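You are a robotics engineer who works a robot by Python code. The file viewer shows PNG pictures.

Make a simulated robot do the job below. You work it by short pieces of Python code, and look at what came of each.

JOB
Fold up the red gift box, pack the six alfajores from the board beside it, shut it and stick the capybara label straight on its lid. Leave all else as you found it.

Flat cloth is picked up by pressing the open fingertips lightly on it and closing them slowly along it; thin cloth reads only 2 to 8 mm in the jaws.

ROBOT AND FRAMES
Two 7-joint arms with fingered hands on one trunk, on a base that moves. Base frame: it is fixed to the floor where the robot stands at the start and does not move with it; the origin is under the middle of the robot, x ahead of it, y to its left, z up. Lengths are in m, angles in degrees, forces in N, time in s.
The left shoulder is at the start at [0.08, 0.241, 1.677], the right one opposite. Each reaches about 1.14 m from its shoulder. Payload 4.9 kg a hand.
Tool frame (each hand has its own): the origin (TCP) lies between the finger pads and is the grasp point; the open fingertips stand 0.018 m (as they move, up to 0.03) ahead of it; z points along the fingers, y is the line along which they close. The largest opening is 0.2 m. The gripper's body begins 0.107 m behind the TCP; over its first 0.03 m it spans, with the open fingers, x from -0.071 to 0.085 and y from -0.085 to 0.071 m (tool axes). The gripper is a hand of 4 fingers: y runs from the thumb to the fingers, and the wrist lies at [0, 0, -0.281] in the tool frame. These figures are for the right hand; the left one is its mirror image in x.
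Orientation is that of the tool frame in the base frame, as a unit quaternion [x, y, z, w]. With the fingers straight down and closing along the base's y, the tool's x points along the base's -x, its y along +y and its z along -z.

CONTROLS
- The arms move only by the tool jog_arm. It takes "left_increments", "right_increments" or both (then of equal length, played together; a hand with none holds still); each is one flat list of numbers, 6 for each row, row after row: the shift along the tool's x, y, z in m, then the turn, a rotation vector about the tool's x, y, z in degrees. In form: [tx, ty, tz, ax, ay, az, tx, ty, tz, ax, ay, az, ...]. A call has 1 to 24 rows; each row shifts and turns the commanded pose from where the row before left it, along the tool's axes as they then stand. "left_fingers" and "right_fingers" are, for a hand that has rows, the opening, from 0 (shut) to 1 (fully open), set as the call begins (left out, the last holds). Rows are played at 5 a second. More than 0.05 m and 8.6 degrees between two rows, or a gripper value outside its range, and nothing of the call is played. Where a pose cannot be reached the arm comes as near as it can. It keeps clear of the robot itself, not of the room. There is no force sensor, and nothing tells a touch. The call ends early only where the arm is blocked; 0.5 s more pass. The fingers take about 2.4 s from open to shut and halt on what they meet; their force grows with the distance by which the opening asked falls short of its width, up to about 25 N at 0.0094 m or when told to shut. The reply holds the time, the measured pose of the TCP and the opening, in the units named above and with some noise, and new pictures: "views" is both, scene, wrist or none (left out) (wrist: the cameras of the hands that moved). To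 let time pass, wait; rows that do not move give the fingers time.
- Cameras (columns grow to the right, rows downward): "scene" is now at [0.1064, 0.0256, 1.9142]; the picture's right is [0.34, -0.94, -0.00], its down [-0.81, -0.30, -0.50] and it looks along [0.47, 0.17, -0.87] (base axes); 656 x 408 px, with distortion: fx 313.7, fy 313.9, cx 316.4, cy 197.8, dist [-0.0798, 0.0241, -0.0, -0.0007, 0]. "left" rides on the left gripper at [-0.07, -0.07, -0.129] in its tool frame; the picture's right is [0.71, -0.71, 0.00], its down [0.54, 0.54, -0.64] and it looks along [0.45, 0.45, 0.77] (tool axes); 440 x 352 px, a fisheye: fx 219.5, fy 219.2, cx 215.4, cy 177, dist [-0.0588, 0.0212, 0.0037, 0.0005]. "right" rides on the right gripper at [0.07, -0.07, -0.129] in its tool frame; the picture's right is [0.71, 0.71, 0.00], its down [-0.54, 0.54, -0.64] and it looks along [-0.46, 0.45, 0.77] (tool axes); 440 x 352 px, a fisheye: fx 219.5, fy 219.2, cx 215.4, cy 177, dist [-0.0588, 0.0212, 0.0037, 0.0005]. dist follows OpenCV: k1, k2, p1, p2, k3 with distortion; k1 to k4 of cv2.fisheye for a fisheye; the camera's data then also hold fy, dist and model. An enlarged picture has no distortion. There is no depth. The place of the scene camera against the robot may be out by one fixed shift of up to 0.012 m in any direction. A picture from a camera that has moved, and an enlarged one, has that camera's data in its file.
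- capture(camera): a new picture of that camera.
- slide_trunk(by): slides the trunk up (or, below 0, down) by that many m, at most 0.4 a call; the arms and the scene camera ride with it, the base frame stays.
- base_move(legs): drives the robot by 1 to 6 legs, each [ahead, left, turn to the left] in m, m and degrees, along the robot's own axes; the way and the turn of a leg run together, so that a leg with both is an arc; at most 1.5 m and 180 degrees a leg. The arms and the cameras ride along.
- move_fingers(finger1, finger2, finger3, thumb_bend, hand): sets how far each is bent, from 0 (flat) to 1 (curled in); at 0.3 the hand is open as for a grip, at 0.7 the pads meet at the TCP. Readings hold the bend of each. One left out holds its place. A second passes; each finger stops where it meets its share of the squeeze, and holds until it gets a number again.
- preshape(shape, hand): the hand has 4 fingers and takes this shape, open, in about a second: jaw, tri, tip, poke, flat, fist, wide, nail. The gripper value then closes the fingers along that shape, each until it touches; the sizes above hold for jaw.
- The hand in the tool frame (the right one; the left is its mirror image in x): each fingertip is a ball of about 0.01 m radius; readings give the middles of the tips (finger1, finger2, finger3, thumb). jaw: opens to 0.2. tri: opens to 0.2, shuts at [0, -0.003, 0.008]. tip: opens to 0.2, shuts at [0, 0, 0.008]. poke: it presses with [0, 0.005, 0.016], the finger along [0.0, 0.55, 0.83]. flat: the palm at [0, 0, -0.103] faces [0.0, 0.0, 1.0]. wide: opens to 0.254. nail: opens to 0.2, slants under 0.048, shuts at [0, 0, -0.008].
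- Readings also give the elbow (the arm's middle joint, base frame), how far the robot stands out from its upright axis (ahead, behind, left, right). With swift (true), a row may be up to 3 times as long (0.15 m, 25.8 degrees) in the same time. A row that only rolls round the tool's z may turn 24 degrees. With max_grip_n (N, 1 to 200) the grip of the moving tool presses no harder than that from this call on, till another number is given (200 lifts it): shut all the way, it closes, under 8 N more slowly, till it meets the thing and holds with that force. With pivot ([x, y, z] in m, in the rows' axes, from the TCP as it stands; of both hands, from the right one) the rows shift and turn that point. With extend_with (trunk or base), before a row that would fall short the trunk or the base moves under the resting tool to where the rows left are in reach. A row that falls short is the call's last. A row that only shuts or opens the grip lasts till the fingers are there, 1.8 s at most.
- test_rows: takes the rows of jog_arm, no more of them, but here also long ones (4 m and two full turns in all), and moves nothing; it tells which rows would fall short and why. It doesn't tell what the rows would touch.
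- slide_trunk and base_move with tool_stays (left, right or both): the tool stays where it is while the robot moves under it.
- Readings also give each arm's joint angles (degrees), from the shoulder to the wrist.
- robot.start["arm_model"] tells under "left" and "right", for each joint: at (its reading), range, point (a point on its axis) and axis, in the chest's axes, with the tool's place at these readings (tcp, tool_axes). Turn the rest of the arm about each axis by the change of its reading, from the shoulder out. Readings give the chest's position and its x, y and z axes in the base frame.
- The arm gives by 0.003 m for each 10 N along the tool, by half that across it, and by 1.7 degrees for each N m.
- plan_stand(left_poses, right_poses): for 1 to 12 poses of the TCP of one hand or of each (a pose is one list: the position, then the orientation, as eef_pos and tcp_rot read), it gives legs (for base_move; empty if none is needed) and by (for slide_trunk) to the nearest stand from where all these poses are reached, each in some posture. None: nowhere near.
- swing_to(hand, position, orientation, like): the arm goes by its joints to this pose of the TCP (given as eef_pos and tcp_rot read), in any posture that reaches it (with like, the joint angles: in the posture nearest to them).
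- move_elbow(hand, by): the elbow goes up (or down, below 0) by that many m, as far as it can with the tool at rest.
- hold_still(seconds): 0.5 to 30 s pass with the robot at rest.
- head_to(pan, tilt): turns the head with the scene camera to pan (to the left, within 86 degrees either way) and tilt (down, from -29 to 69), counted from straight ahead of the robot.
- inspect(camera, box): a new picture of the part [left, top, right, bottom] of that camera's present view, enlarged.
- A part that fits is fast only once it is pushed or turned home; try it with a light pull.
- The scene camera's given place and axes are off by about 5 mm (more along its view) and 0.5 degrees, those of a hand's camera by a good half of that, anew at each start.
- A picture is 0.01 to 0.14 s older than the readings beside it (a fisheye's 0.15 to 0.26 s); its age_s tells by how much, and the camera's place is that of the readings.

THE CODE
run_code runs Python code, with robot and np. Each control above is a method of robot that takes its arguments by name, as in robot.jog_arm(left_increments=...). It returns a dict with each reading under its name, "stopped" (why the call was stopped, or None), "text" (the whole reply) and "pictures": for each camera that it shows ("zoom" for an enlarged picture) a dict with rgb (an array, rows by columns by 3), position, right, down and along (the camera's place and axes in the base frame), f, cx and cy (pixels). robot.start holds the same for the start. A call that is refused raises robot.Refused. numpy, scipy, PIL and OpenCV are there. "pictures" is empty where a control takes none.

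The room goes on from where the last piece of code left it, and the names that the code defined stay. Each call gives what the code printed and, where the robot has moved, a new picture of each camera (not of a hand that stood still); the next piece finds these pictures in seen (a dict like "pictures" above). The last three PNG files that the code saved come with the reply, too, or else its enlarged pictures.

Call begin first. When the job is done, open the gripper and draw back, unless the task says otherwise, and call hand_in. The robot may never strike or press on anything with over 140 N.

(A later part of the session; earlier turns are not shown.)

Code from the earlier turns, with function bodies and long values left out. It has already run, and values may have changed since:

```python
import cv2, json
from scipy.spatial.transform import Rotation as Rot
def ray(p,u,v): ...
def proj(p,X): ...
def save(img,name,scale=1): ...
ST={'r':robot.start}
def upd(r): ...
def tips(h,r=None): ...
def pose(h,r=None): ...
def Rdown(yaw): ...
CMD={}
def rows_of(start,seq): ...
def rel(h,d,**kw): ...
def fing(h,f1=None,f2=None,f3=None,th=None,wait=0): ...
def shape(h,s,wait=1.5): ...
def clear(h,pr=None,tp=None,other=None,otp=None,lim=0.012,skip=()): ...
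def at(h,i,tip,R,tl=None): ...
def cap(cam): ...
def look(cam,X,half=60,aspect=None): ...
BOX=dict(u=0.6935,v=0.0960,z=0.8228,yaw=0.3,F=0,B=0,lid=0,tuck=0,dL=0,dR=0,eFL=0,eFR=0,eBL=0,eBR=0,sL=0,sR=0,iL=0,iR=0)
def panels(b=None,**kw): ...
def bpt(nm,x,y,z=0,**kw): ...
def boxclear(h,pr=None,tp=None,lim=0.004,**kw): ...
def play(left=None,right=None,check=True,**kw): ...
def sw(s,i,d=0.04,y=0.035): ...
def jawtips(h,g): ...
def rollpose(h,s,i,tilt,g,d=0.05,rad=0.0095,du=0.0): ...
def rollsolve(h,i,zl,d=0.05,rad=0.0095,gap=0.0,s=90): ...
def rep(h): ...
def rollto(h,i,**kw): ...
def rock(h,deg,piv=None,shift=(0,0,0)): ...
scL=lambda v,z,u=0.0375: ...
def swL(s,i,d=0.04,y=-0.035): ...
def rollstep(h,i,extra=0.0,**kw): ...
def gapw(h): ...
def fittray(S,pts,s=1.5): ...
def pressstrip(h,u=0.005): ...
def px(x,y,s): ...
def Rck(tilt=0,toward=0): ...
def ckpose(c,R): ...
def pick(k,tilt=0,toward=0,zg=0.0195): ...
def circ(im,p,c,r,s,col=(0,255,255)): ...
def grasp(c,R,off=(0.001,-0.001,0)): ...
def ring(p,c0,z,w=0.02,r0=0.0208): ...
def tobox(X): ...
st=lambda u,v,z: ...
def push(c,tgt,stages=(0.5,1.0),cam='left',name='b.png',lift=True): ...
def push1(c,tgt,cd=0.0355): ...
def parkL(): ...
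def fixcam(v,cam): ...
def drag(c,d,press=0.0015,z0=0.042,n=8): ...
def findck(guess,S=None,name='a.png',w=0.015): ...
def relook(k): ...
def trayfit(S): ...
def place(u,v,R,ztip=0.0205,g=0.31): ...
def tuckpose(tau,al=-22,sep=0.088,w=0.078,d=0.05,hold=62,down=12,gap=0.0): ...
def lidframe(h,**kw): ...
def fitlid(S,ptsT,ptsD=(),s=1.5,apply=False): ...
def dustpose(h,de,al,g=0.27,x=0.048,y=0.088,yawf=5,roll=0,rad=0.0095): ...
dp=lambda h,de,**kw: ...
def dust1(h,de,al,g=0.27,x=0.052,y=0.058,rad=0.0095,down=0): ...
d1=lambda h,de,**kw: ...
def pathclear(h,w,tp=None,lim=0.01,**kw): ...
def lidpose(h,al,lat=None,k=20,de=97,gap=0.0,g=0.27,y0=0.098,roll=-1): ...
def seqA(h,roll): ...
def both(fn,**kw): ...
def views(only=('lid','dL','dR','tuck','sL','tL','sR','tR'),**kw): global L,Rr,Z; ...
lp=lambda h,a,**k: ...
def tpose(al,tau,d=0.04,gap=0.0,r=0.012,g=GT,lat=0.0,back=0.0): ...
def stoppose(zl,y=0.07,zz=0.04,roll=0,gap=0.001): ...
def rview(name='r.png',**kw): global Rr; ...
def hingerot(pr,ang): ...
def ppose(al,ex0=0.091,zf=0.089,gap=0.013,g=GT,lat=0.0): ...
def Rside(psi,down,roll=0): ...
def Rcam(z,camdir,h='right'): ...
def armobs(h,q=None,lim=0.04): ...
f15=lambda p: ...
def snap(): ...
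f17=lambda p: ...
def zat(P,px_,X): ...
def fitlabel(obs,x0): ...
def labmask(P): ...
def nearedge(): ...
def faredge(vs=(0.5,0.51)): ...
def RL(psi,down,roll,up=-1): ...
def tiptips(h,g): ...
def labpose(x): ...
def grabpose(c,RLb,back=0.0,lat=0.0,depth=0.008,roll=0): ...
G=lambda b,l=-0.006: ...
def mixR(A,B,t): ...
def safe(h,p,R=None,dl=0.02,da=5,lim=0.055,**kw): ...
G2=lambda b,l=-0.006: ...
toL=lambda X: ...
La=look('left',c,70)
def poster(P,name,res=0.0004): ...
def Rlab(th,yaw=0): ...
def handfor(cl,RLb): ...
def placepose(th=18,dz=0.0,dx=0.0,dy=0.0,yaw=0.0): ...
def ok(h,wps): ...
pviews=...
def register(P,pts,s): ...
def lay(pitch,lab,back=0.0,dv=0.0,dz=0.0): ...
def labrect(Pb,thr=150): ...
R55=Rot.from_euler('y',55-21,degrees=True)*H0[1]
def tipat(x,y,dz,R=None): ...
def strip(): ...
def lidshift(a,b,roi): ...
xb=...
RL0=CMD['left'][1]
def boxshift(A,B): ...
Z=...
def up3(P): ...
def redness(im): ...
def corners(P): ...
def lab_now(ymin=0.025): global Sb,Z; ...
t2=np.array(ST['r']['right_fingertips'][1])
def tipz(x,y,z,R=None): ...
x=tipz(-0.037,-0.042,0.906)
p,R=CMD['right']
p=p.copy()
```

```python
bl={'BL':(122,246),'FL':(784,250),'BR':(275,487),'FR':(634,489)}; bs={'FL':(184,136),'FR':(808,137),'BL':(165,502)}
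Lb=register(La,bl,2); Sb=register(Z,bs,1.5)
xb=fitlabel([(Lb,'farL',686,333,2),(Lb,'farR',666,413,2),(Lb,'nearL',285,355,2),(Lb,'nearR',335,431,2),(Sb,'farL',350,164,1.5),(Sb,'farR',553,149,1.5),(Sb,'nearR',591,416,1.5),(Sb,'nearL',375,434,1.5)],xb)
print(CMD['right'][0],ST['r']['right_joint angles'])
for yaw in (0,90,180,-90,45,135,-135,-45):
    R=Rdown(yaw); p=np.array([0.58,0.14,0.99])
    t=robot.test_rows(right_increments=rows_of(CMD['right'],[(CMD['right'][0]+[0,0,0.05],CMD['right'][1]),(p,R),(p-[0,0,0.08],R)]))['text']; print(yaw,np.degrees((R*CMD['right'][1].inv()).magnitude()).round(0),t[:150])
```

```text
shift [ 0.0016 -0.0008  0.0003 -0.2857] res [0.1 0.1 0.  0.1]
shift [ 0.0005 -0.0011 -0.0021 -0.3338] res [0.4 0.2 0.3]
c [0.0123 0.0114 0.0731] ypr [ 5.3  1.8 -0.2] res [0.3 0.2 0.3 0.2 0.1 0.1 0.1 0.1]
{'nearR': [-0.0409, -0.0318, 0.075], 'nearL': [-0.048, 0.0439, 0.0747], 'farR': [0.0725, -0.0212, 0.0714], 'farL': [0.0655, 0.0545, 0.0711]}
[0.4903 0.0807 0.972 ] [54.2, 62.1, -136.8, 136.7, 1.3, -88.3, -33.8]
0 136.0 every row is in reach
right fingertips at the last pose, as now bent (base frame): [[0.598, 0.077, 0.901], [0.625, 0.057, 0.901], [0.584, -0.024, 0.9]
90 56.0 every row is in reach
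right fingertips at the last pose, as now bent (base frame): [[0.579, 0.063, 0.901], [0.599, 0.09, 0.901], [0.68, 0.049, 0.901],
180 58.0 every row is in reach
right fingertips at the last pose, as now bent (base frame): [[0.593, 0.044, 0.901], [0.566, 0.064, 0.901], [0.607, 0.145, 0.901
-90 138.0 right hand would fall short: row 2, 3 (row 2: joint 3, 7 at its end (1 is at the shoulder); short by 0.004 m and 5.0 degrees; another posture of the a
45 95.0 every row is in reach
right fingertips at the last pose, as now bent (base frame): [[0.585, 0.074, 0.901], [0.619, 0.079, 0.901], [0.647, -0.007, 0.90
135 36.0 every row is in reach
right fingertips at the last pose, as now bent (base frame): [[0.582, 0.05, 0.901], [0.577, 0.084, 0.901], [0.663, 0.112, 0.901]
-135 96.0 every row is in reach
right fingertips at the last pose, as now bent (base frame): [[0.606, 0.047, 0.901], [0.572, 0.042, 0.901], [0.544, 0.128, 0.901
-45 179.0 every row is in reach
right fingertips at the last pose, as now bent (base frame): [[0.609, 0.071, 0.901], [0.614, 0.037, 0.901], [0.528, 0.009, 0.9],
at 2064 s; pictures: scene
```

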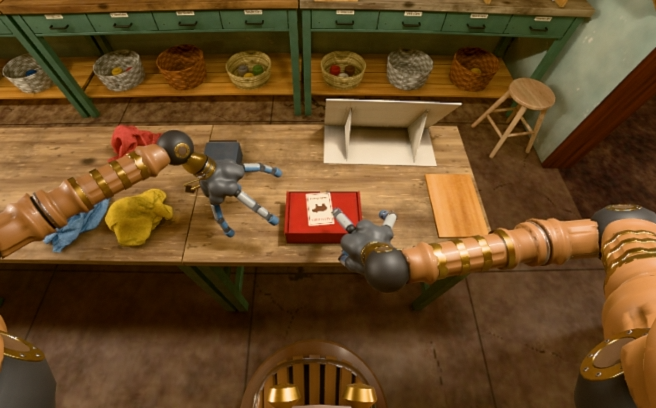

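```python
BOX['lid']=91.9
Rn=Rdown(180)
safe('right',CMD['right'][0]+[0,0,0.04])
safe('right',(0.56,0.08,1.0),Rn)
shape('right','nail',wait=1.0)
play(right=[((0.58,0.08,0.985),Rn)],rf=0.12,grip=8); upd(robot.hold_still(seconds=2.5))
print(ST['r']['right_fingertips'],ST['r']['right_finger_gap'],ST['r']['right_bend'],tips('right').round(3))
A=look('left',pose('right')[0],25); save(A['rgb'],'a.png',2)
B=look('right',pose('right')[0],70); save(B['rgb'],'b.png',2)
```

```text
right err [ 0.0005  0.0016 -0.0001] q [54.0, 63.8, -133.3, 141.3, 4.8, -91.8, -35.0] elbow [ 0.358 -0.336  1.288] {}
right err [ 0.0007  0.0016 -0.0013] q [38.4, 85.5, -119.0, 117.2, 71.3, -66.8, -96.1] elbow [ 0.477 -0.286  1.456] {}
right at [0.5813 0.0815 0.9834] err [ 0.0013  0.0015 -0.0016] 0.2 deg
[[0.1463, -0.0003, -0.0128], [0.0, 0.0217, -0.0081], [-0.1412, -0.0001, -0.0084], [0.0006, -0.022, -0.0089]] 0.0238 [0.0, 0.71, 0.0, 0.6] [[ 0.581 -0.065  0.996]
 [ 0.56   0.081  0.991]
 [ 0.582  0.222  0.991]
 [ 0.603  0.081  0.992]]
at 2080 s; pictures: scene, right, a.png, b.png
```

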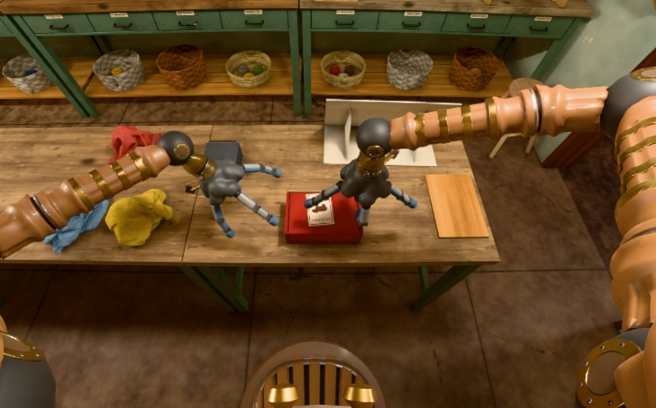

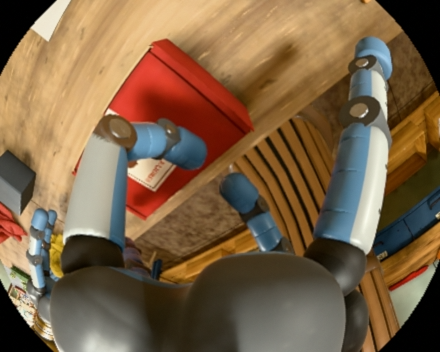

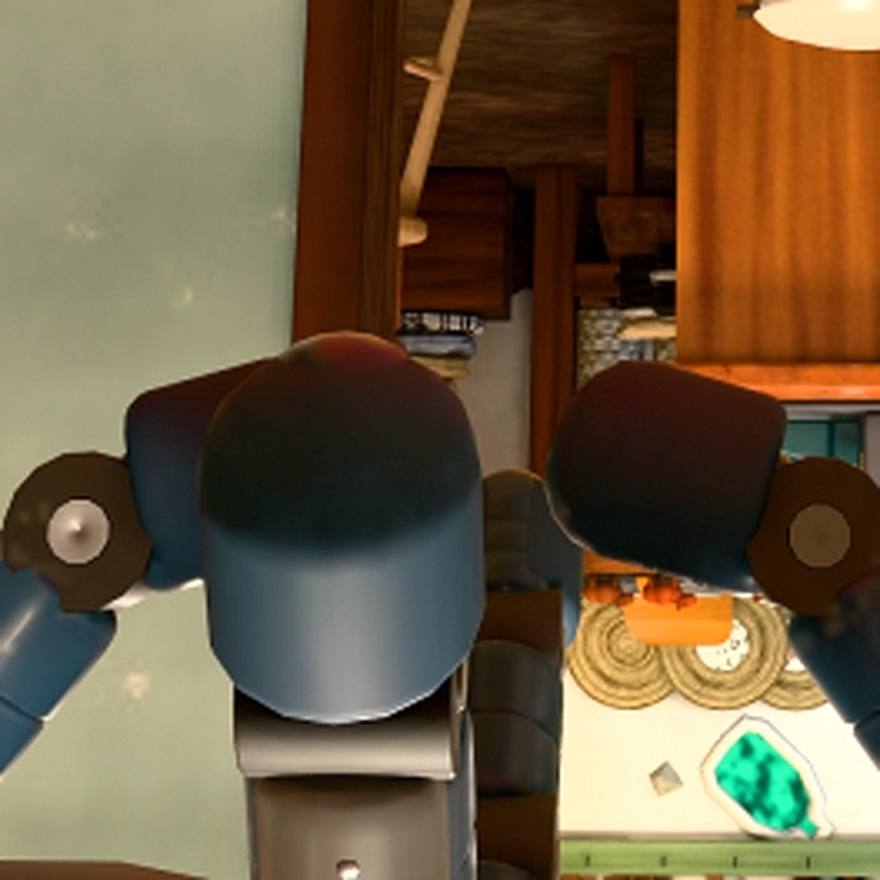

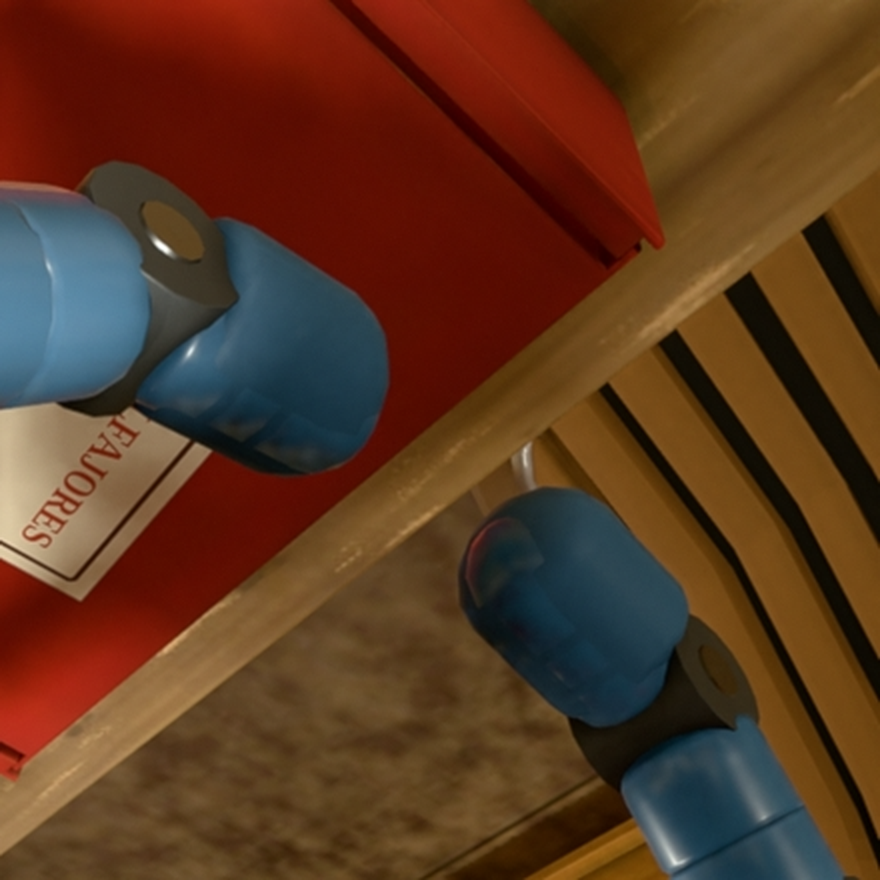

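```python
for nm,(M,poly) in panels().items():
    poly=np.array(poly); W=(M@np.c_[poly,np.zeros(len(poly)),np.ones(len(poly))].T).T[:,:3]-[BOX['u'],BOX['v'],BOX['z']]
    if nm in ('lid','tuck','dL','dR','F','B','iL','tL'): print(nm,W.round(4).tolist())
```

```text
F [[0.0747, -0.1124, 0.0], [0.0753, -0.1124, 0.071], [0.0749, 0.1126, 0.071], [0.0743, 0.1126, 0.0]]
B [[-0.0747, 0.1124, 0.0], [-0.0753, 0.1124, 0.073], [-0.0749, -0.1126, 0.073], [-0.0743, -0.1126, 0.0]]
lid [[-0.0753, 0.1054, 0.073], [0.0696, 0.1056, 0.0695], [0.07, -0.1054, 0.0695], [-0.075, -0.1056, 0.073]]
tuck [[0.0696, 0.1001, 0.0695], [0.0697, 0.1001, 0.0195], [0.0698, 0.0941, 0.0075], [0.0698, 0.0821, 0.0025], [0.0701, -0.0819, 0.0025], [0.0701, -0.0939, 0.0075], [0.0701, -0.0999, 0.0195], [0.07, -0.0999, 0.0695]]
dL [[-0.0733, 0.1054, 0.0729], [-0.0716, 0.1054, 0.0609], [-0.06, 0.1054, 0.0446], [-0.0405, 0.1054, 0.0251], [-0.0149, 0.1055, 0.008], [0.0381, 0.1056, 0.0067], [0.0626, 0.1056, 0.0696]]
dR [[-0.073, -0.1056, 0.0729], [-0.0712, -0.1056, 0.0609], [-0.0596, -0.1056, 0.0446], [-0.0401, -0.1056, 0.0251], [-0.0145, -0.1055, 0.008], [0.0385, -0.1054, 0.0067], [0.063, -0.1054, 0.0696]]
tL [[0.0708, 0.1146, 0.074], [0.0708, 0.1086, 0.074], [-0.0712, 0.1084, 0.074], [-0.0712, 0.1144, 0.074]]
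iL [[0.0708, 0.1086, 0.074], [0.0678, 0.1086, 0.001], [-0.0682, 0.1084, 0.001], [-0.0712, 0.1084, 0.074]]
at 2080 s; pictures: none, as the robot has not moved
```

```python
safe('right',(0.58,0.08,1.0),Rn)
shape('right','jaw',wait=1.0)
play(right=[((0.58,0.08,1.0),Rn)],rf=0.3,grip=25); upd(robot.hold_still(seconds=2.5))
TL=np.array(ST['r']['right_fingertips']); print(TL)
LABC=bpt('base',0.0123,0.0114,0.0731); Nl=Rot.from_euler('y',1.8,degrees=True)
def onlab(dz,tw=0.0,dx=0,dy=0):
    R=Nl*Rdown(140.5+tw); return (LABC+[dx,dy,0]+Nl.apply([0,0,0.010+dz])-R.apply(TL.mean(0)),R)
w=[onlab(0.05),onlab(0.005)]
for x in w: print(clear('right',x,skip=('box',)),boxclear('right',x,lim=0.008))
print(ok('right',w+[onlab(-0.005,-15)]))
```

```text
right err [ 0.0017  0.0005 -0.0004] q [37.7, 85.8, -118.5, 114.4, 73.0, -66.1, -98.5] elbow [ 0.482 -0.284  1.46 ] {}
right at [0.5821 0.0806 0.9993] err [ 0.0021  0.0006 -0.0007] 0.2 deg
[[ 0.0405  0.0003  0.0075]
 [ 0.0001  0.0388  0.0077]
 [-0.0393  0.0004  0.0074]
 [ 0.0006 -0.0401  0.0084]]
{} {}
{} {'lid:f1T': 0.006, 'lid:thT': 0.005, 'lid:f2T': 0.006, 'lid:f3T': 0.006}
True
at 2088 s; pictures: scene, right
```

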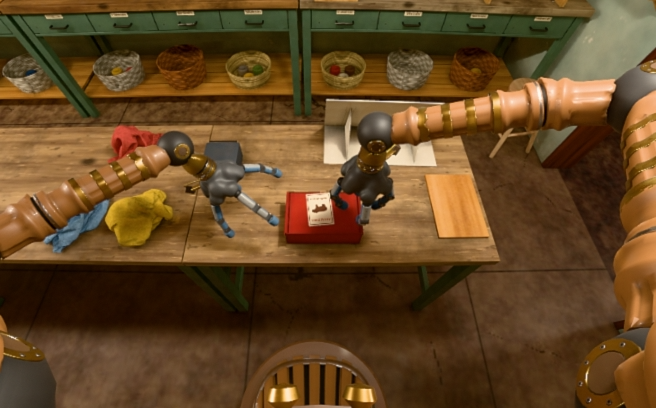

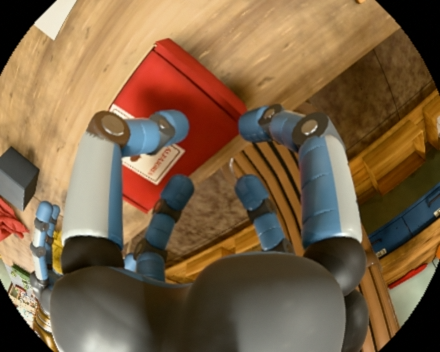

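```python
safe('right',*onlab(0.05))
play(right=[onlab(0.015),onlab(0.005)],check=False)
print(tips('right').round(4)-LABC.round(4),armobs('right',lim=0.12))
pviews()
```

```text
right err [ 0.0018  0.003  -0.0003] q [24.1, 76.2, -111.4, 96.6, 74.4, -71.2, -63.2] elbow [ 0.515 -0.181  1.391] {}
right at [0.6302 0.1912 0.9161] err [ 0.0025  0.0021 -0.0007] 0.2 deg
[[-0.0227 -0.0285  0.0153]
 [-0.0269  0.0271  0.0153]
 [ 0.0289  0.0333  0.0137]
 [ 0.0338 -0.0232  0.0126]] {}
at 2095 s; pictures: scene, right, l.png, z.png
```

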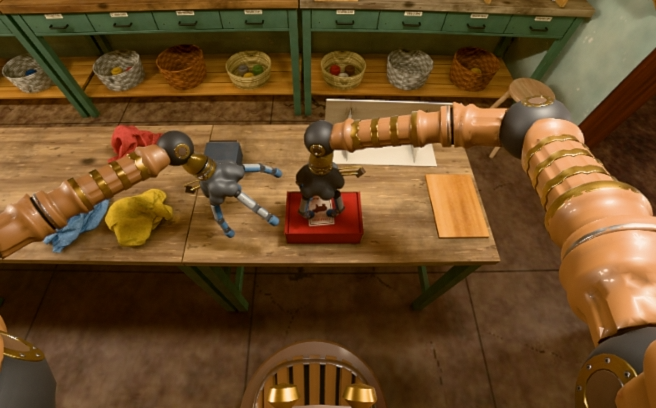

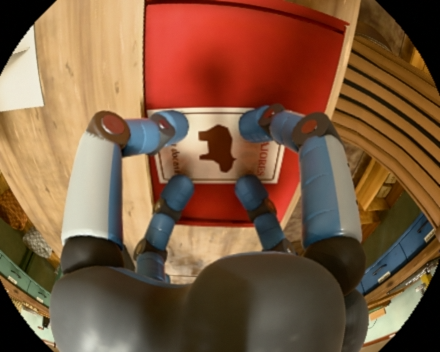

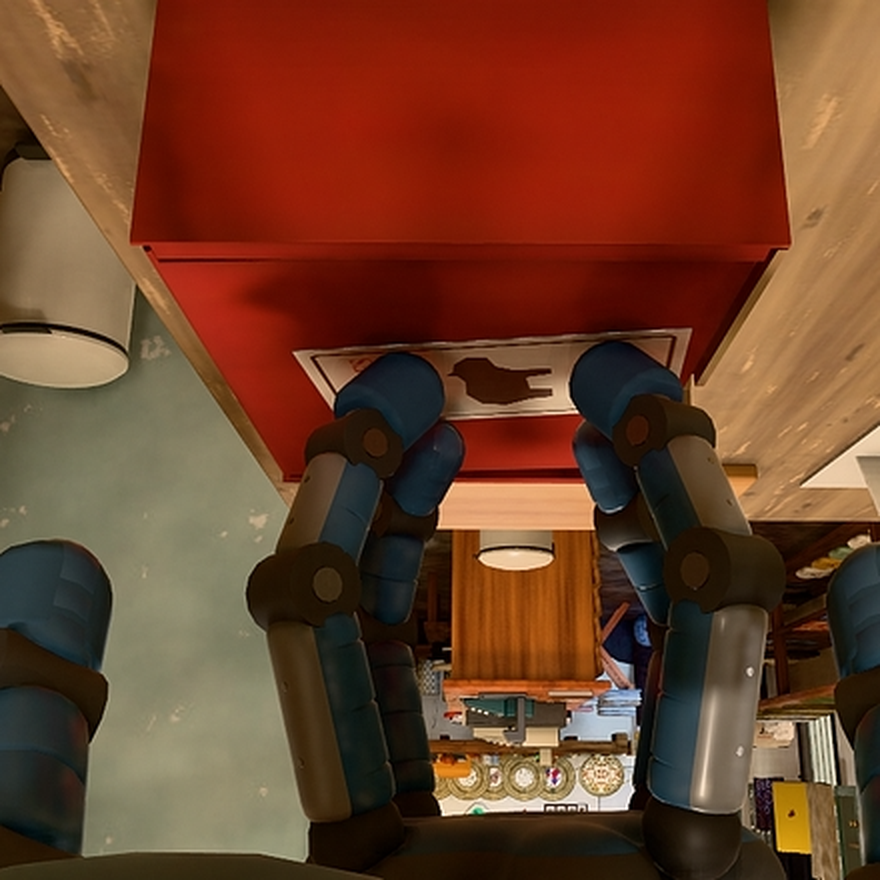

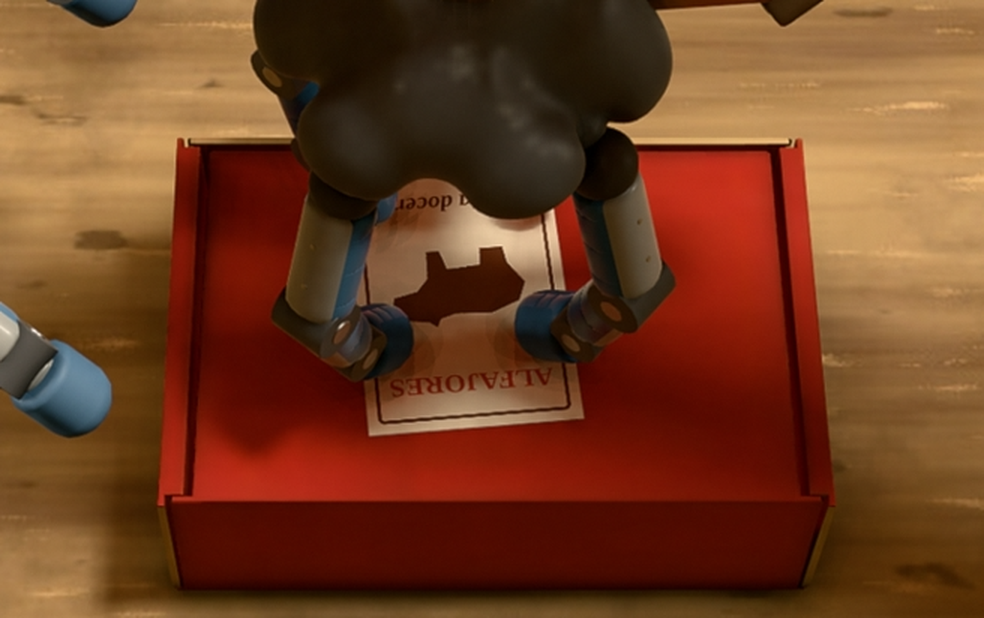

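```python
S=cap('left'); c=proj(S,bpt('base',0.03,0.07,0.075))[0]; BX=[c[0]-35,c[1]-35,c[0]+35,c[1]+35]
ims=[strip()['rgb']]
for dz in (0.002,0.0005,-0.001,-0.0025,-0.004):
    play(right=[onlab(dz,0,-0.002,-0.001)],check=False,quiet=True)
    d=(np.array(ST['r']['right_fingertips'])-TL)*1000; ims.append(strip()['rgb'])
    print(dz,'err',((pose('right')[0]-CMD['right'][0])*1000).round(1),'tips z',((tips('right')[:,2]-LABC[2])*1000).round(1),'defl',d.round(1).tolist())
save(np.vstack([np.hstack([i[60:360] for i in ims[:3]]),np.hstack([i[60:360] for i in ims[3:6]])]),'a.png',1.1)
```

```text
0.002 err [ 1.6  1.5 -0.8] tips z [11.9 12.2 10.6  9.5] defl [[-1.8, -0.9, 0.2], [0.0, 0.0, 0.0], [-0.7, -0.9, 0.2], [0.0, 0.0, 0.0]]
0.0005 err [1.6 1.6 0.5] tips z [11.6 11.9 10.4  9.4] defl [[-1.8, -0.9, 0.2], [0.0, 0.0, 0.0], [-0.7, -0.9, 0.2], [0.0, 0.0, 0.0]]
-0.001 err [1.9 1.6 1.7] tips z [10.9 11.6  9.2  9.1] defl [[-1.0, -0.9, 0.6], [0.0, 0.0, 0.0], [0.4, -0.7, 1.2], [0.0, 0.0, 0.0]]
-0.0025 err [2.1 2.3 4. ] tips z [11.9 12.3  9.8  9.7] defl [[-1.0, -0.9, 0.6], [0.4, 0.3, 0.2], [0.4, -0.7, 1.2], [-0.8, 1.2, 0.1]]
-0.004 err [2.3 2.5 5.5] tips z [11.8 12.3  9.9  9.8] defl [[-1.0, -0.9, 0.6], [0.4, 0.3, 0.2], [0.4, -0.7, 1.2], [-0.8, 1.2, 0.1]]
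at 2098 s; pictures: scene, right, a.png
```

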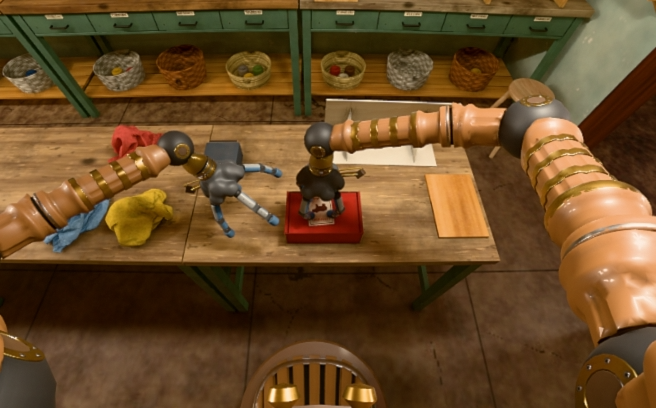

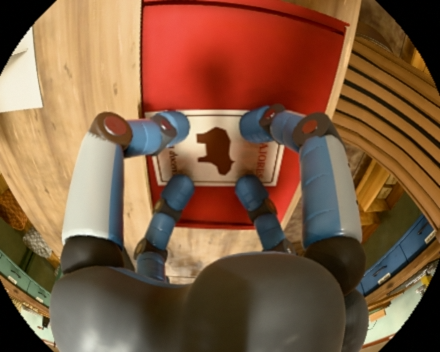

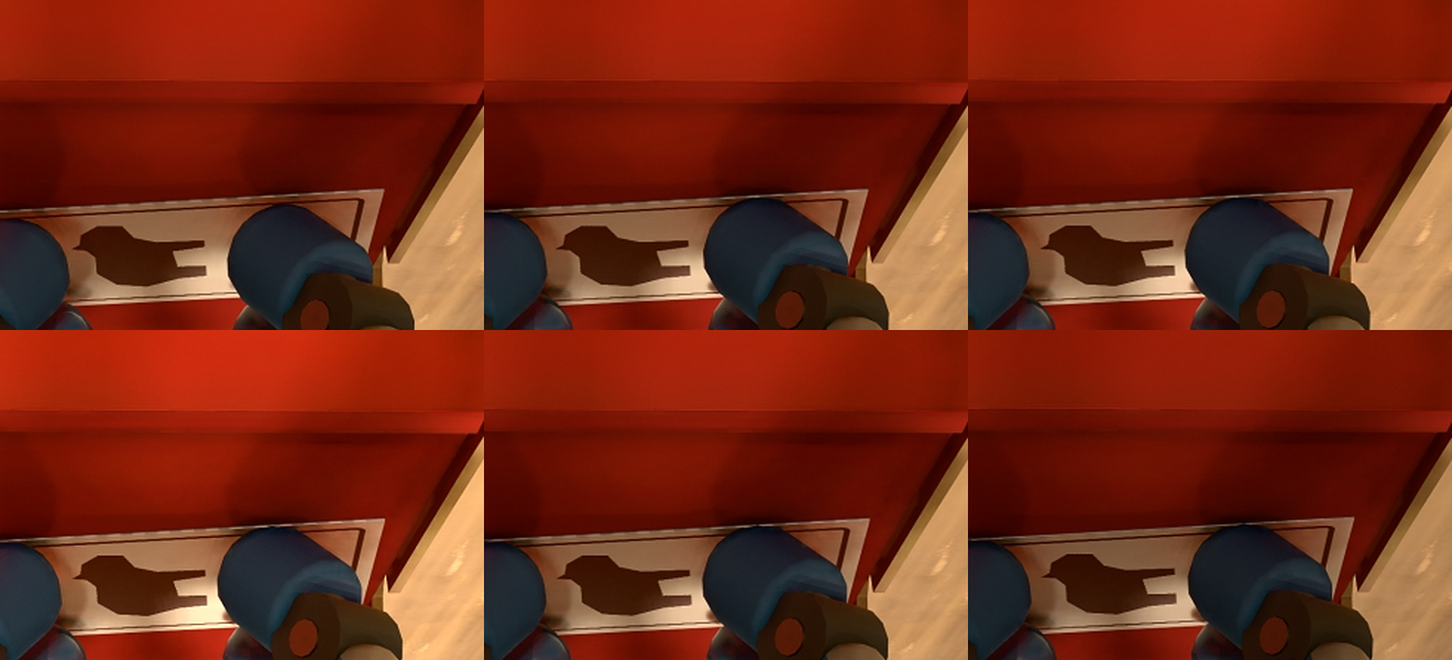

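```python
def nearedge():
    """yaw of the label's near edge against the box's back edge, from the scene picture"""
    global Z
    Z=look('scene',[0.615,0.18,0.9],36); im=up3(Z).astype(float); r=(im[...,0]-im[...,1])/(im[...,0]+im[...,1]+10)
    def line(xs,y0,y1,sig,sgn):
        ys=[]
        for x in xs:
            col=sig[y0:y1,x-4:x+5].mean(1); g=sgn*np.gradient(cv2.GaussianBlur(col[:,None],(1,0),0,sigmaY=1.5)[:,0]); ys.append(y0+g.argmax())
        return np.array(ys)
    def onl(a,b):
        o,d=ray(Z,(a+.5)/3-.5,(b+.5)/3-.5); return (o+(0.897-o[2])/d[2]*d)[:2]
    xs=np.arange(790,1130,10); ys=line(xs,815,900,r,1); pf=np.polyfit(xs,ys,1); A,B=onl(800,np.polyval(pf,800)),onl(1120,np.polyval(pf,1120)); la=np.degrees(np.arctan2(*(A-B)[::-1]))-90
    xs2=np.arange(420,1560,20); ys2=line(xs2,965,1035,im[...,0],-1); p2=np.polyfit(xs2,ys2,1); A2,B2=onl(420,np.polyval(p2,420)),onl(1560,np.polyval(p2,1560)); ba=np.degrees(np.arctan2(*(A2-B2)[::-1]))-90
    print('label %.2f box %.2f rel %.2f'%(la,ba,la-ba),'rms',np.std(ys-np.polyval(pf,xs)).round(1),np.std(ys2-np.polyval(p2,xs2)).round(1)); return la-ba
nearedge()
for tw in (-3,-6,-9):
    play(right=[onlab(-0.003,tw+1.5,-0.002,-0.001),onlab(-0.003,tw,-0.002,-0.001)],check=False,quiet=True,tol=0.012)
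    d=(np.array(ST['r']['right_fingertips'])-TL)*1000; er=(CMD['right'][1].inv()*pose('right')[1]).as_rotvec(degrees=True)
    print(tw,'err',((pose('right')[0]-CMD['right'][0])*1000).round(1),er.round(1),'defl',d.round(1).tolist()); a=nearedge()
    if a<1.5: break
save(Z['rgb'],'z.png',1.5)
```

```text
label 5.62 box 0.47 rel 5.15 rms 0.3 0.1
-3 err [1.9 2.5 4.6] [ 0.   0.  -0.5] defl [[-0.3, -1.1, 0.4], [1.6, -0.2, 0.3], [-1.5, 1.0, 0.3], [-0.2, -0.3, -0.2]]
label 5.56 box 0.50 rel 5.06 rms 0.3 0.3
-6 err [1.7 2.6 4.6] [-0.1 -0.  -0.5] defl [[-1.4, -0.4, 0.8], [-0.8, 0.2, 1.0], [-0.4, -0.7, 0.4], [-0.2, -0.3, -0.2]]
label 5.54 box 0.50 rel 5.04 rms 0.3 0.4
-9 err [2.1 2.6 4.6] [-0.  -0.  -0.5] defl [[-1.4, 0.8, 0.8], [-0.8, 0.2, 1.0], [-0.4, -0.7, 0.4], [0.0, 1.8, -0.1]]
label 5.55 box 0.48 rel 5.07 rms 0.4 0.4
at 2100 s; pictures: scene, right, z.png
```

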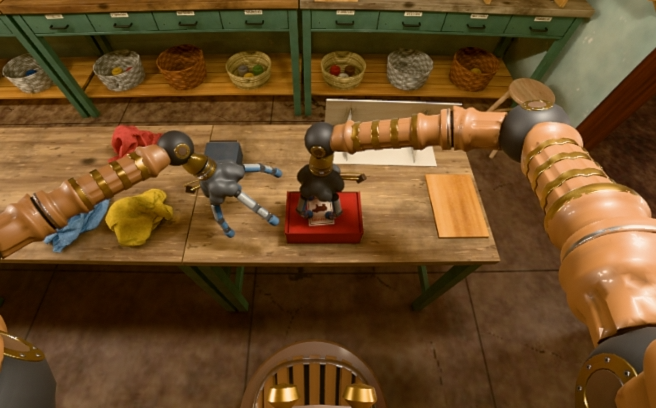

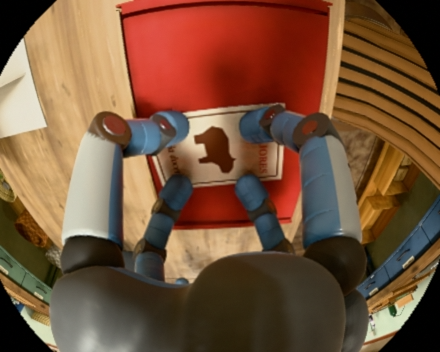

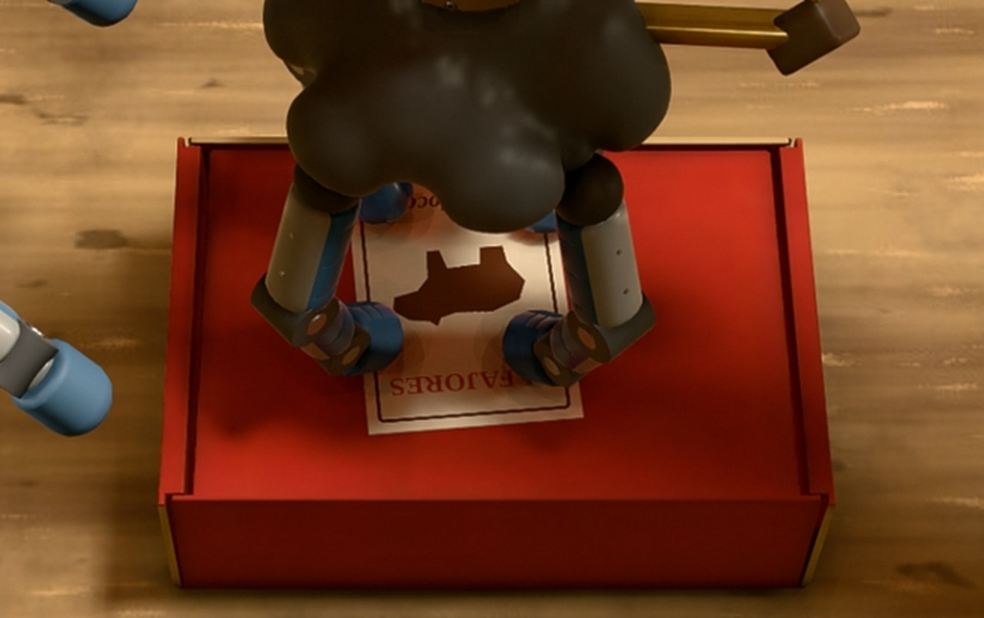

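```python
play(right=[onlab(0.0,-9,-0.002,-0.001),onlab(0.01,-9),onlab(0.07,-9)],check=False,quiet=True,tol=0.012)
safe('right',(0.60,0.10,1.0),Rdown(95))
nearedge(); 
shape('right','poke',wait=2.5); print(ST['r']['right_fingertips'],ST['r']['right_bend'],tips('right').round(3))
pviews()
RLb_=Rot.from_euler('x',-20,degrees=True)*RL0; print(RLb_.apply([0,0,1]))
print(ok('left',[((0.585,0.39,0.95),RL0),((0.582,0.36,0.91),RLb_),((0.582,0.315,0.875),RLb_)]))
```

```text
right err [ 0.0012  0.0012 -0.0017] q [38.4, 76.9, -110.6, 110.7, 69.4, -76.1, -17.6] elbow [ 0.469 -0.277  1.391] {}
label 5.72 box 0.54 rel 5.18 rms 0.4 1.0
[[0.034, -0.0002, -0.0389], [-0.0001, 0.0349, -0.0388], [-0.0336, 0.0002, -0.0391], [0.0004, 0.0004, 0.008]] [0.75, 0.75, 0.75, 0.79] [[0.569 0.098 1.036]
 [0.6   0.136 1.036]
 [0.636 0.105 1.036]
 [0.602 0.102 0.989]]
[ 0.     -0.766  -0.6428]
True
at 2110 s; pictures: scene, right, l.png, z.png
```

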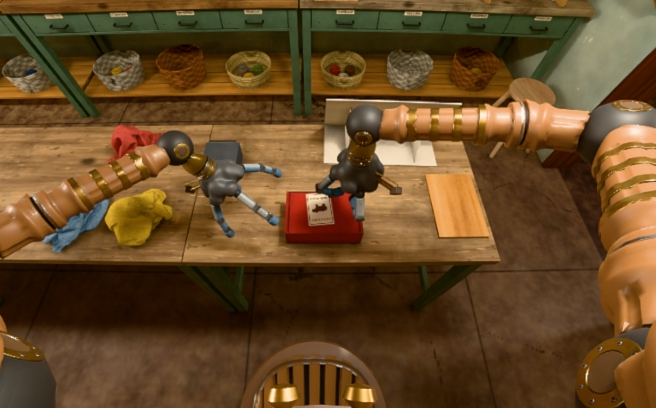

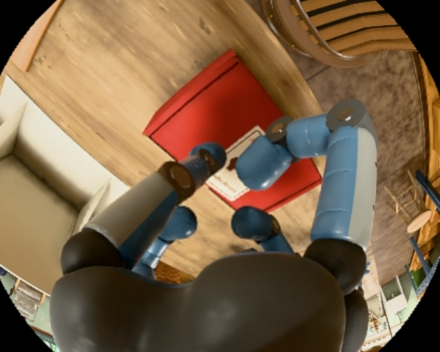

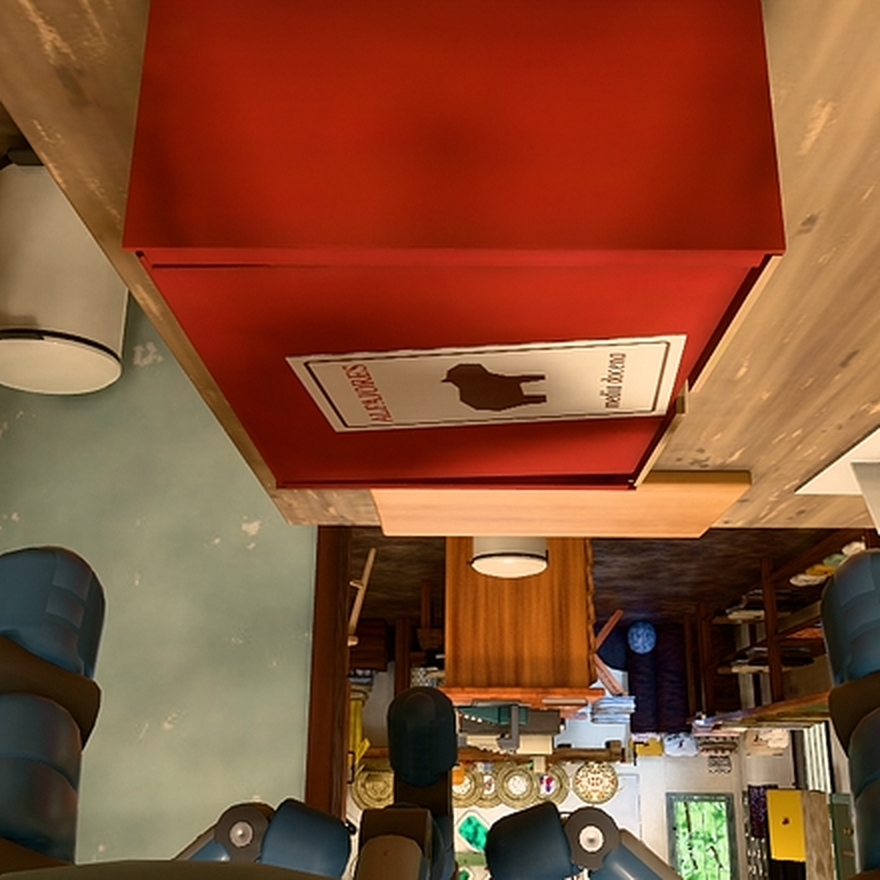

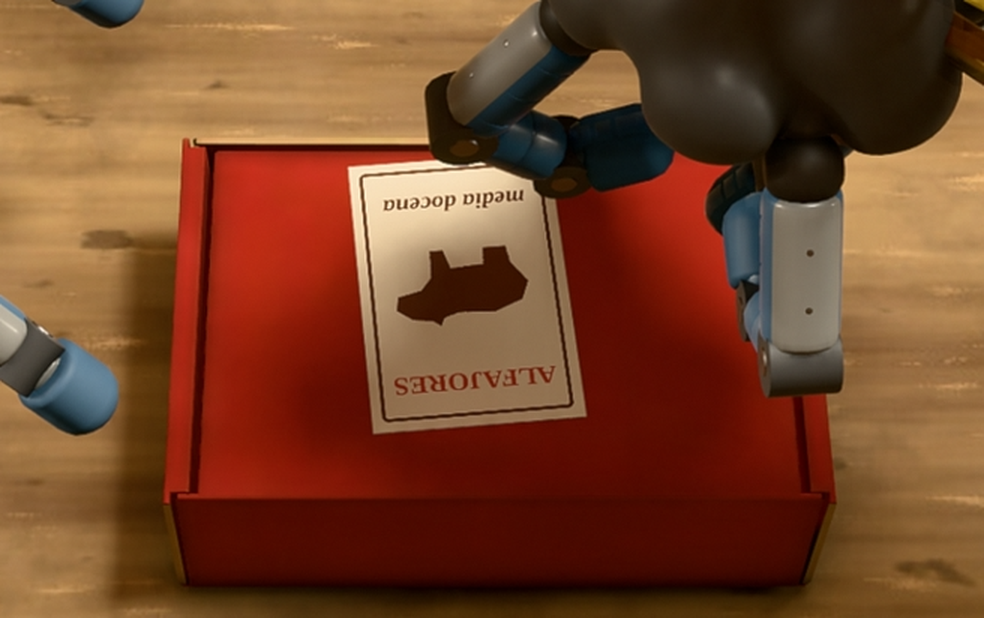

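```python
play(left=[((0.585,0.39,0.95),RL0)],lf=0.0,grip=25); upd(robot.hold_still(seconds=3))
TLl=np.array(ST['r']['left_fingertips'])
for v in (0.325,0.32,0.316):
    pr=(np.array([0.58,v,0.872]),RLb_); print(v,boxclear('left',pr,lim=0.006),clear('left',pr,skip=('box',)))
play(left=[((0.58,0.36,0.91),RLb_),((0.58,0.33,0.872),RLb_),((0.58,0.322,0.872),RLb_)],check=False)
print(armobs('left',lim=0.1))
lab_now(); f0=corners(Z)
def blv():
    Z=look('scene',[0.615,0.18,0.9],36); c=corners(Z)['BL']; o,d=ray(Z,(c[0]+.5)/1.5-.5,(c[1]+.5)/1.5-.5); return (o+(0.897-o[2])/d[2]*d)[:2]
b0=blv()
for i in range(7):
    rel('left',[0,-0.001,0],check=False,quiet=True); b=blv(); d=(np.array(ST['r']['left_fingertips'])-TLl)*1000; print(pose('left')[0].round(4),((b-b0)*1000).round(1),np.abs(d).max().round(1))
    if (b-b0)[1]<-0.0006: break
Z=look('scene',[0.615,0.18,0.9],36); save(Z['rgb'],'z.png',1.5)
```

```text
left at [0.5849 0.3932 0.95  ] err [-0.0001  0.0032  0.    ] 0.4 deg
0.325 {'B:f2T': -0.006, 'eBL:f2T': -0.002, 'lid:f2T': -0.001, 'lid:f3T': 0.001, 'dL:f2T': -0.0, 'dL:f3T': 0.001, 'sL:f3': 0.003, 'sL:f2T': -0.007, 'sL:f3T': -0.008, 'tL:f3': 0.003, 'tL:f2T': -0.005, 'tL:f3T': -0.008, 'iL:f2T': -0.002, 'iL:f3T': -0.002} {'table:f1': 0.007, 'table:th': 0.004}
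0.32 {'B:f2T': -0.006, 'eBL:f2T': -0.002, 'lid:f2T': -0.005, 'lid:f3T': -0.003, 'dL:f2T': -0.004, 'dL:f3T': -0.003, 'sL:f3': 0.001, 'sL:f2T': -0.005, 'sL:f3T': -0.01, 'tL:f3': 0.001, 'tL:f2T': -0.005, 'tL:f3T': -0.011, 'iL:f3': 0.004, 'iL:f2T': -0.005, 'iL:f3T': -0.007} {'table:f1': 0.007, 'table:th': 0.004}
0.316 {'B:f2T': -0.006, 'eBL:f2T': -0.0, 'lid:f3': 0.006, 'lid:f2T': -0.006, 'lid:f3T': -0.007, 'dL:f3': 0.006, 'dL:f2T': -0.005, 'dL:f3T': -0.007, 'sL:f3': 0.001, 'sL:f2T': -0.002, 'sL:f3T': -0.006, 'tL:f3': 0.001, 'tL:f2T': -0.004, 'tL:f3T': -0.011, 'iL:f3': 0.002, 'iL:f2T': -0.004, 'iL:f3T': -0.011} {'table:f1': 0.007, 'table:th': 0.004}
left at [0.5789 0.323  0.8716] err [-0.0011  0.001  -0.0004] 0.3 deg
{}
label yaw 5.6 farL [64.2 53.2] nearL [-48.1  43. ] len 112.7 centre [11.5 10.3]  ['FL', 'BL']
[0.5799 0.3213 0.8722] [-0.1 -0.1] 47.9
[0.5792 0.3213 0.8717] [-0.2 -0.1] 47.9
[0.5794 0.3208 0.8719] [-0.3 -0.1] 47.9
[0.5805 0.3196 0.8724] [-0.   0.1] 47.9
[0.5796 0.3177 0.8728] [-0.1 -0.1] 47.9
[0.579  0.3178 0.8726] [-0.2 -0.1] 47.9
[0.5787 0.3153 0.8727] [-0.  -0.7] 47.9
at 2121 s; pictures: scene, left, z.png
```

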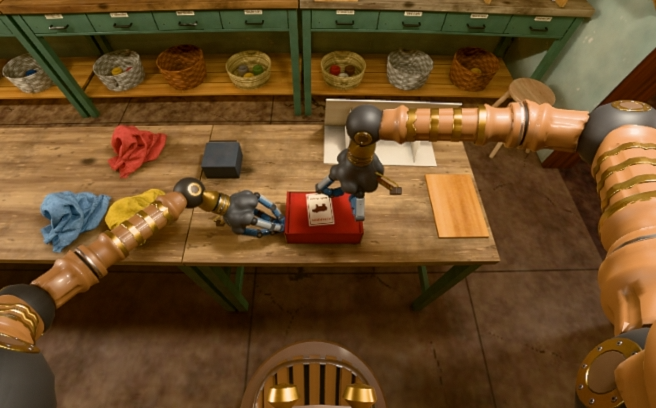

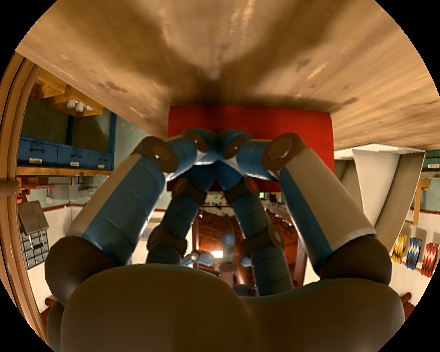

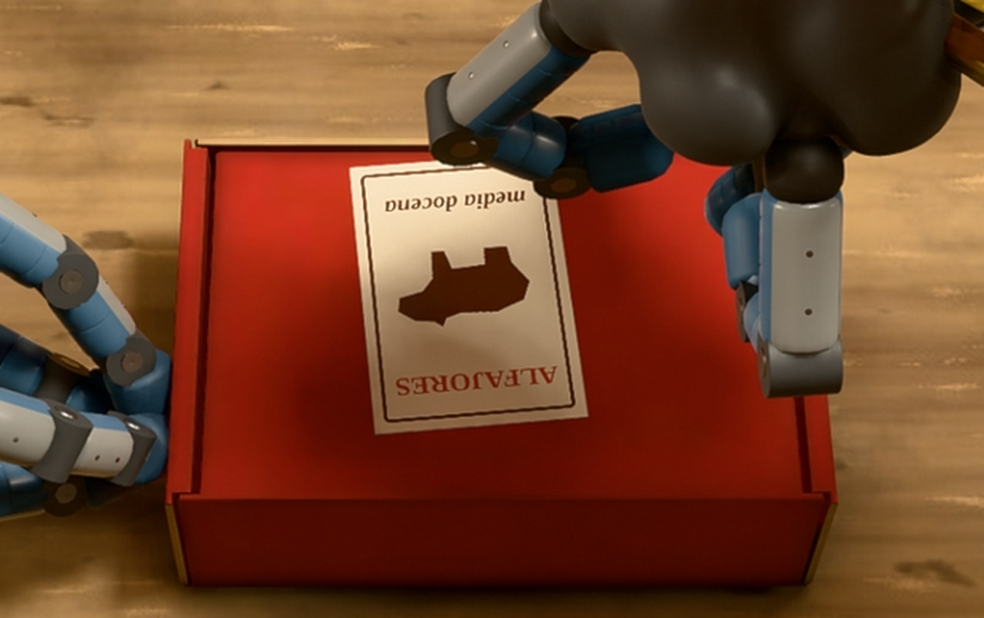

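```python
BOX['v']=0.1765; BOX['yaw']=0.3
TLl=np.array(ST['r']['left_fingertips']); TT=np.array(ST['r']['right_fingertips'][3]); Rp=Rdown(95)
def thz(x,y,z):
    q=bpt('base',x,y,0); return at('right',3,[q[0],q[1],z],Rp,tl=TT)
def leftedge():
    """label's left edge against the box's left outer edge (scene picture); shadows do not matter"""
    global Z
    Z=look('scene',[0.615,0.18,0.9],36); im=up3(Z).astype(np.float32); r=(im[...,0]-im[...,1])/(im[...,0]+im[...,1]+10)
    def onl(a,b,z=0.896):
        o,d=ray(Z,(a+.5)/3-.5,(b+.5)/3-.5); return (o+(z-o[2])/d[2]*d)[:2]
    ys=np.arange(560,830,8); xs=[]
    for y in ys:
        row=cv2.GaussianBlur(r[y-2:y+3,600:800].mean(0)[None],(0,1),1.5)[0]; xs.append(600+np.gradient(row).argmin())
    xs=np.array(xs); pf=np.polyfit(ys,xs,1); k=np.abs(xs-np.polyval(pf,ys))<3
    if k.sum()>8: pf=np.polyfit(ys[k],xs[k],1)
    A,B=onl(np.polyval(pf,560),560,0.894),onl(np.polyval(pf,830),830); la=np.degrees(np.arctan2(*(A-B)[::-1]))
    xs2=np.arange(420,900,12); y2=[]
    for x in xs2:
        col=cv2.GaussianBlur(im[965:1035,x-4:x+5,0].mean(1)[None],(0,1),1.5)[0]; y2.append(965+np.gradient(col).argmin())
    p2=np.polyfit(xs2,y2,1); A2,B2=onl(420,np.polyval(p2,420)),onl(900,np.polyval(p2,900)); ba=np.degrees(np.arctan2(*(A2-B2)[::-1]))-90
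    c=corners(Z).get('BL'); bv=onl(c[0]*2,c[1]*2)[1] if c else np.nan
    print('   label %.2f box %.2f rel %.2f | near-left to box left %.1f mm, box v %.4f'%(la,ba,la-ba,(bv-B[1])*1000,bv),k.sum()); return la-ba
leftedge()
w=[thz(-0.036,-0.043,0.95),thz(-0.036,-0.043,0.912)]
print(ok('right',w+[thz(-0.036,-0.02,0.90)]),clear('right',thz(-0.036,-0.02,0.90),skip=('box',)))
safe('right',*w[0]); play(right=w[1:],check=False)
for z in (0.908,0.906,0.904,0.9025,0.901):
    play(right=[thz(-0.036,-0.043,z)],check=False,quiet=True,tol=0.012); e=(pose('right')[0]-CMD['right'][0])*1000
    print(z,'err',e.round(1),'tip',(tips('right')[3]-bpt('base',0,0,0)).round(4),'defl',((np.array(ST['r']['right_fingertips'][3])-TT)*1000).round(1))
    if e[2]>3.2: break
leftedge(); save(Z['rgb'],'z.png',1.5)
```

```text
label 5.98 box 0.52 rel 5.46 | near-left to box left 71.4 mm, box v 0.2938 34
True {}
right err [ 0.0018  0.0029 -0.0032] q [34.6, 72.6, -112.9, 108.7, 65.0, -75.2, -14.0] elbow [ 0.475 -0.247  1.36 ] {}
right at [0.5802 0.1359 0.9184] err [ 0.0011  0.003  -0.0016] 0.3 deg
0.908 err [ 2.6  1.4 -1.8] tip [-0.0331 -0.0418  0.0852] defl [0. 0. 0.]
0.906 err [ 2.5  1.  -0.3] tip [-0.0333 -0.0422  0.0847] defl [0. 0. 0.]
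0.904 err [1.6 0.2 1.8] tip [-0.0339 -0.0414  0.0859] defl [-0.3  1.5 -1.1]
0.9025 err [ 1.8 -0.   3.2] tip [-0.034  -0.0415  0.0854] defl [-0.1  1.8 -0.7]
0.901 err [1.7 0.6 5. ] tip [-0.034  -0.0413  0.0858] defl [-0.2  1.3 -0.8]
   label 22.03 box 0.44 rel 21.58 | near-left to box left 75.3 mm, box v 0.2934 5
at 2126 s; pictures: scene, right, z.png
```

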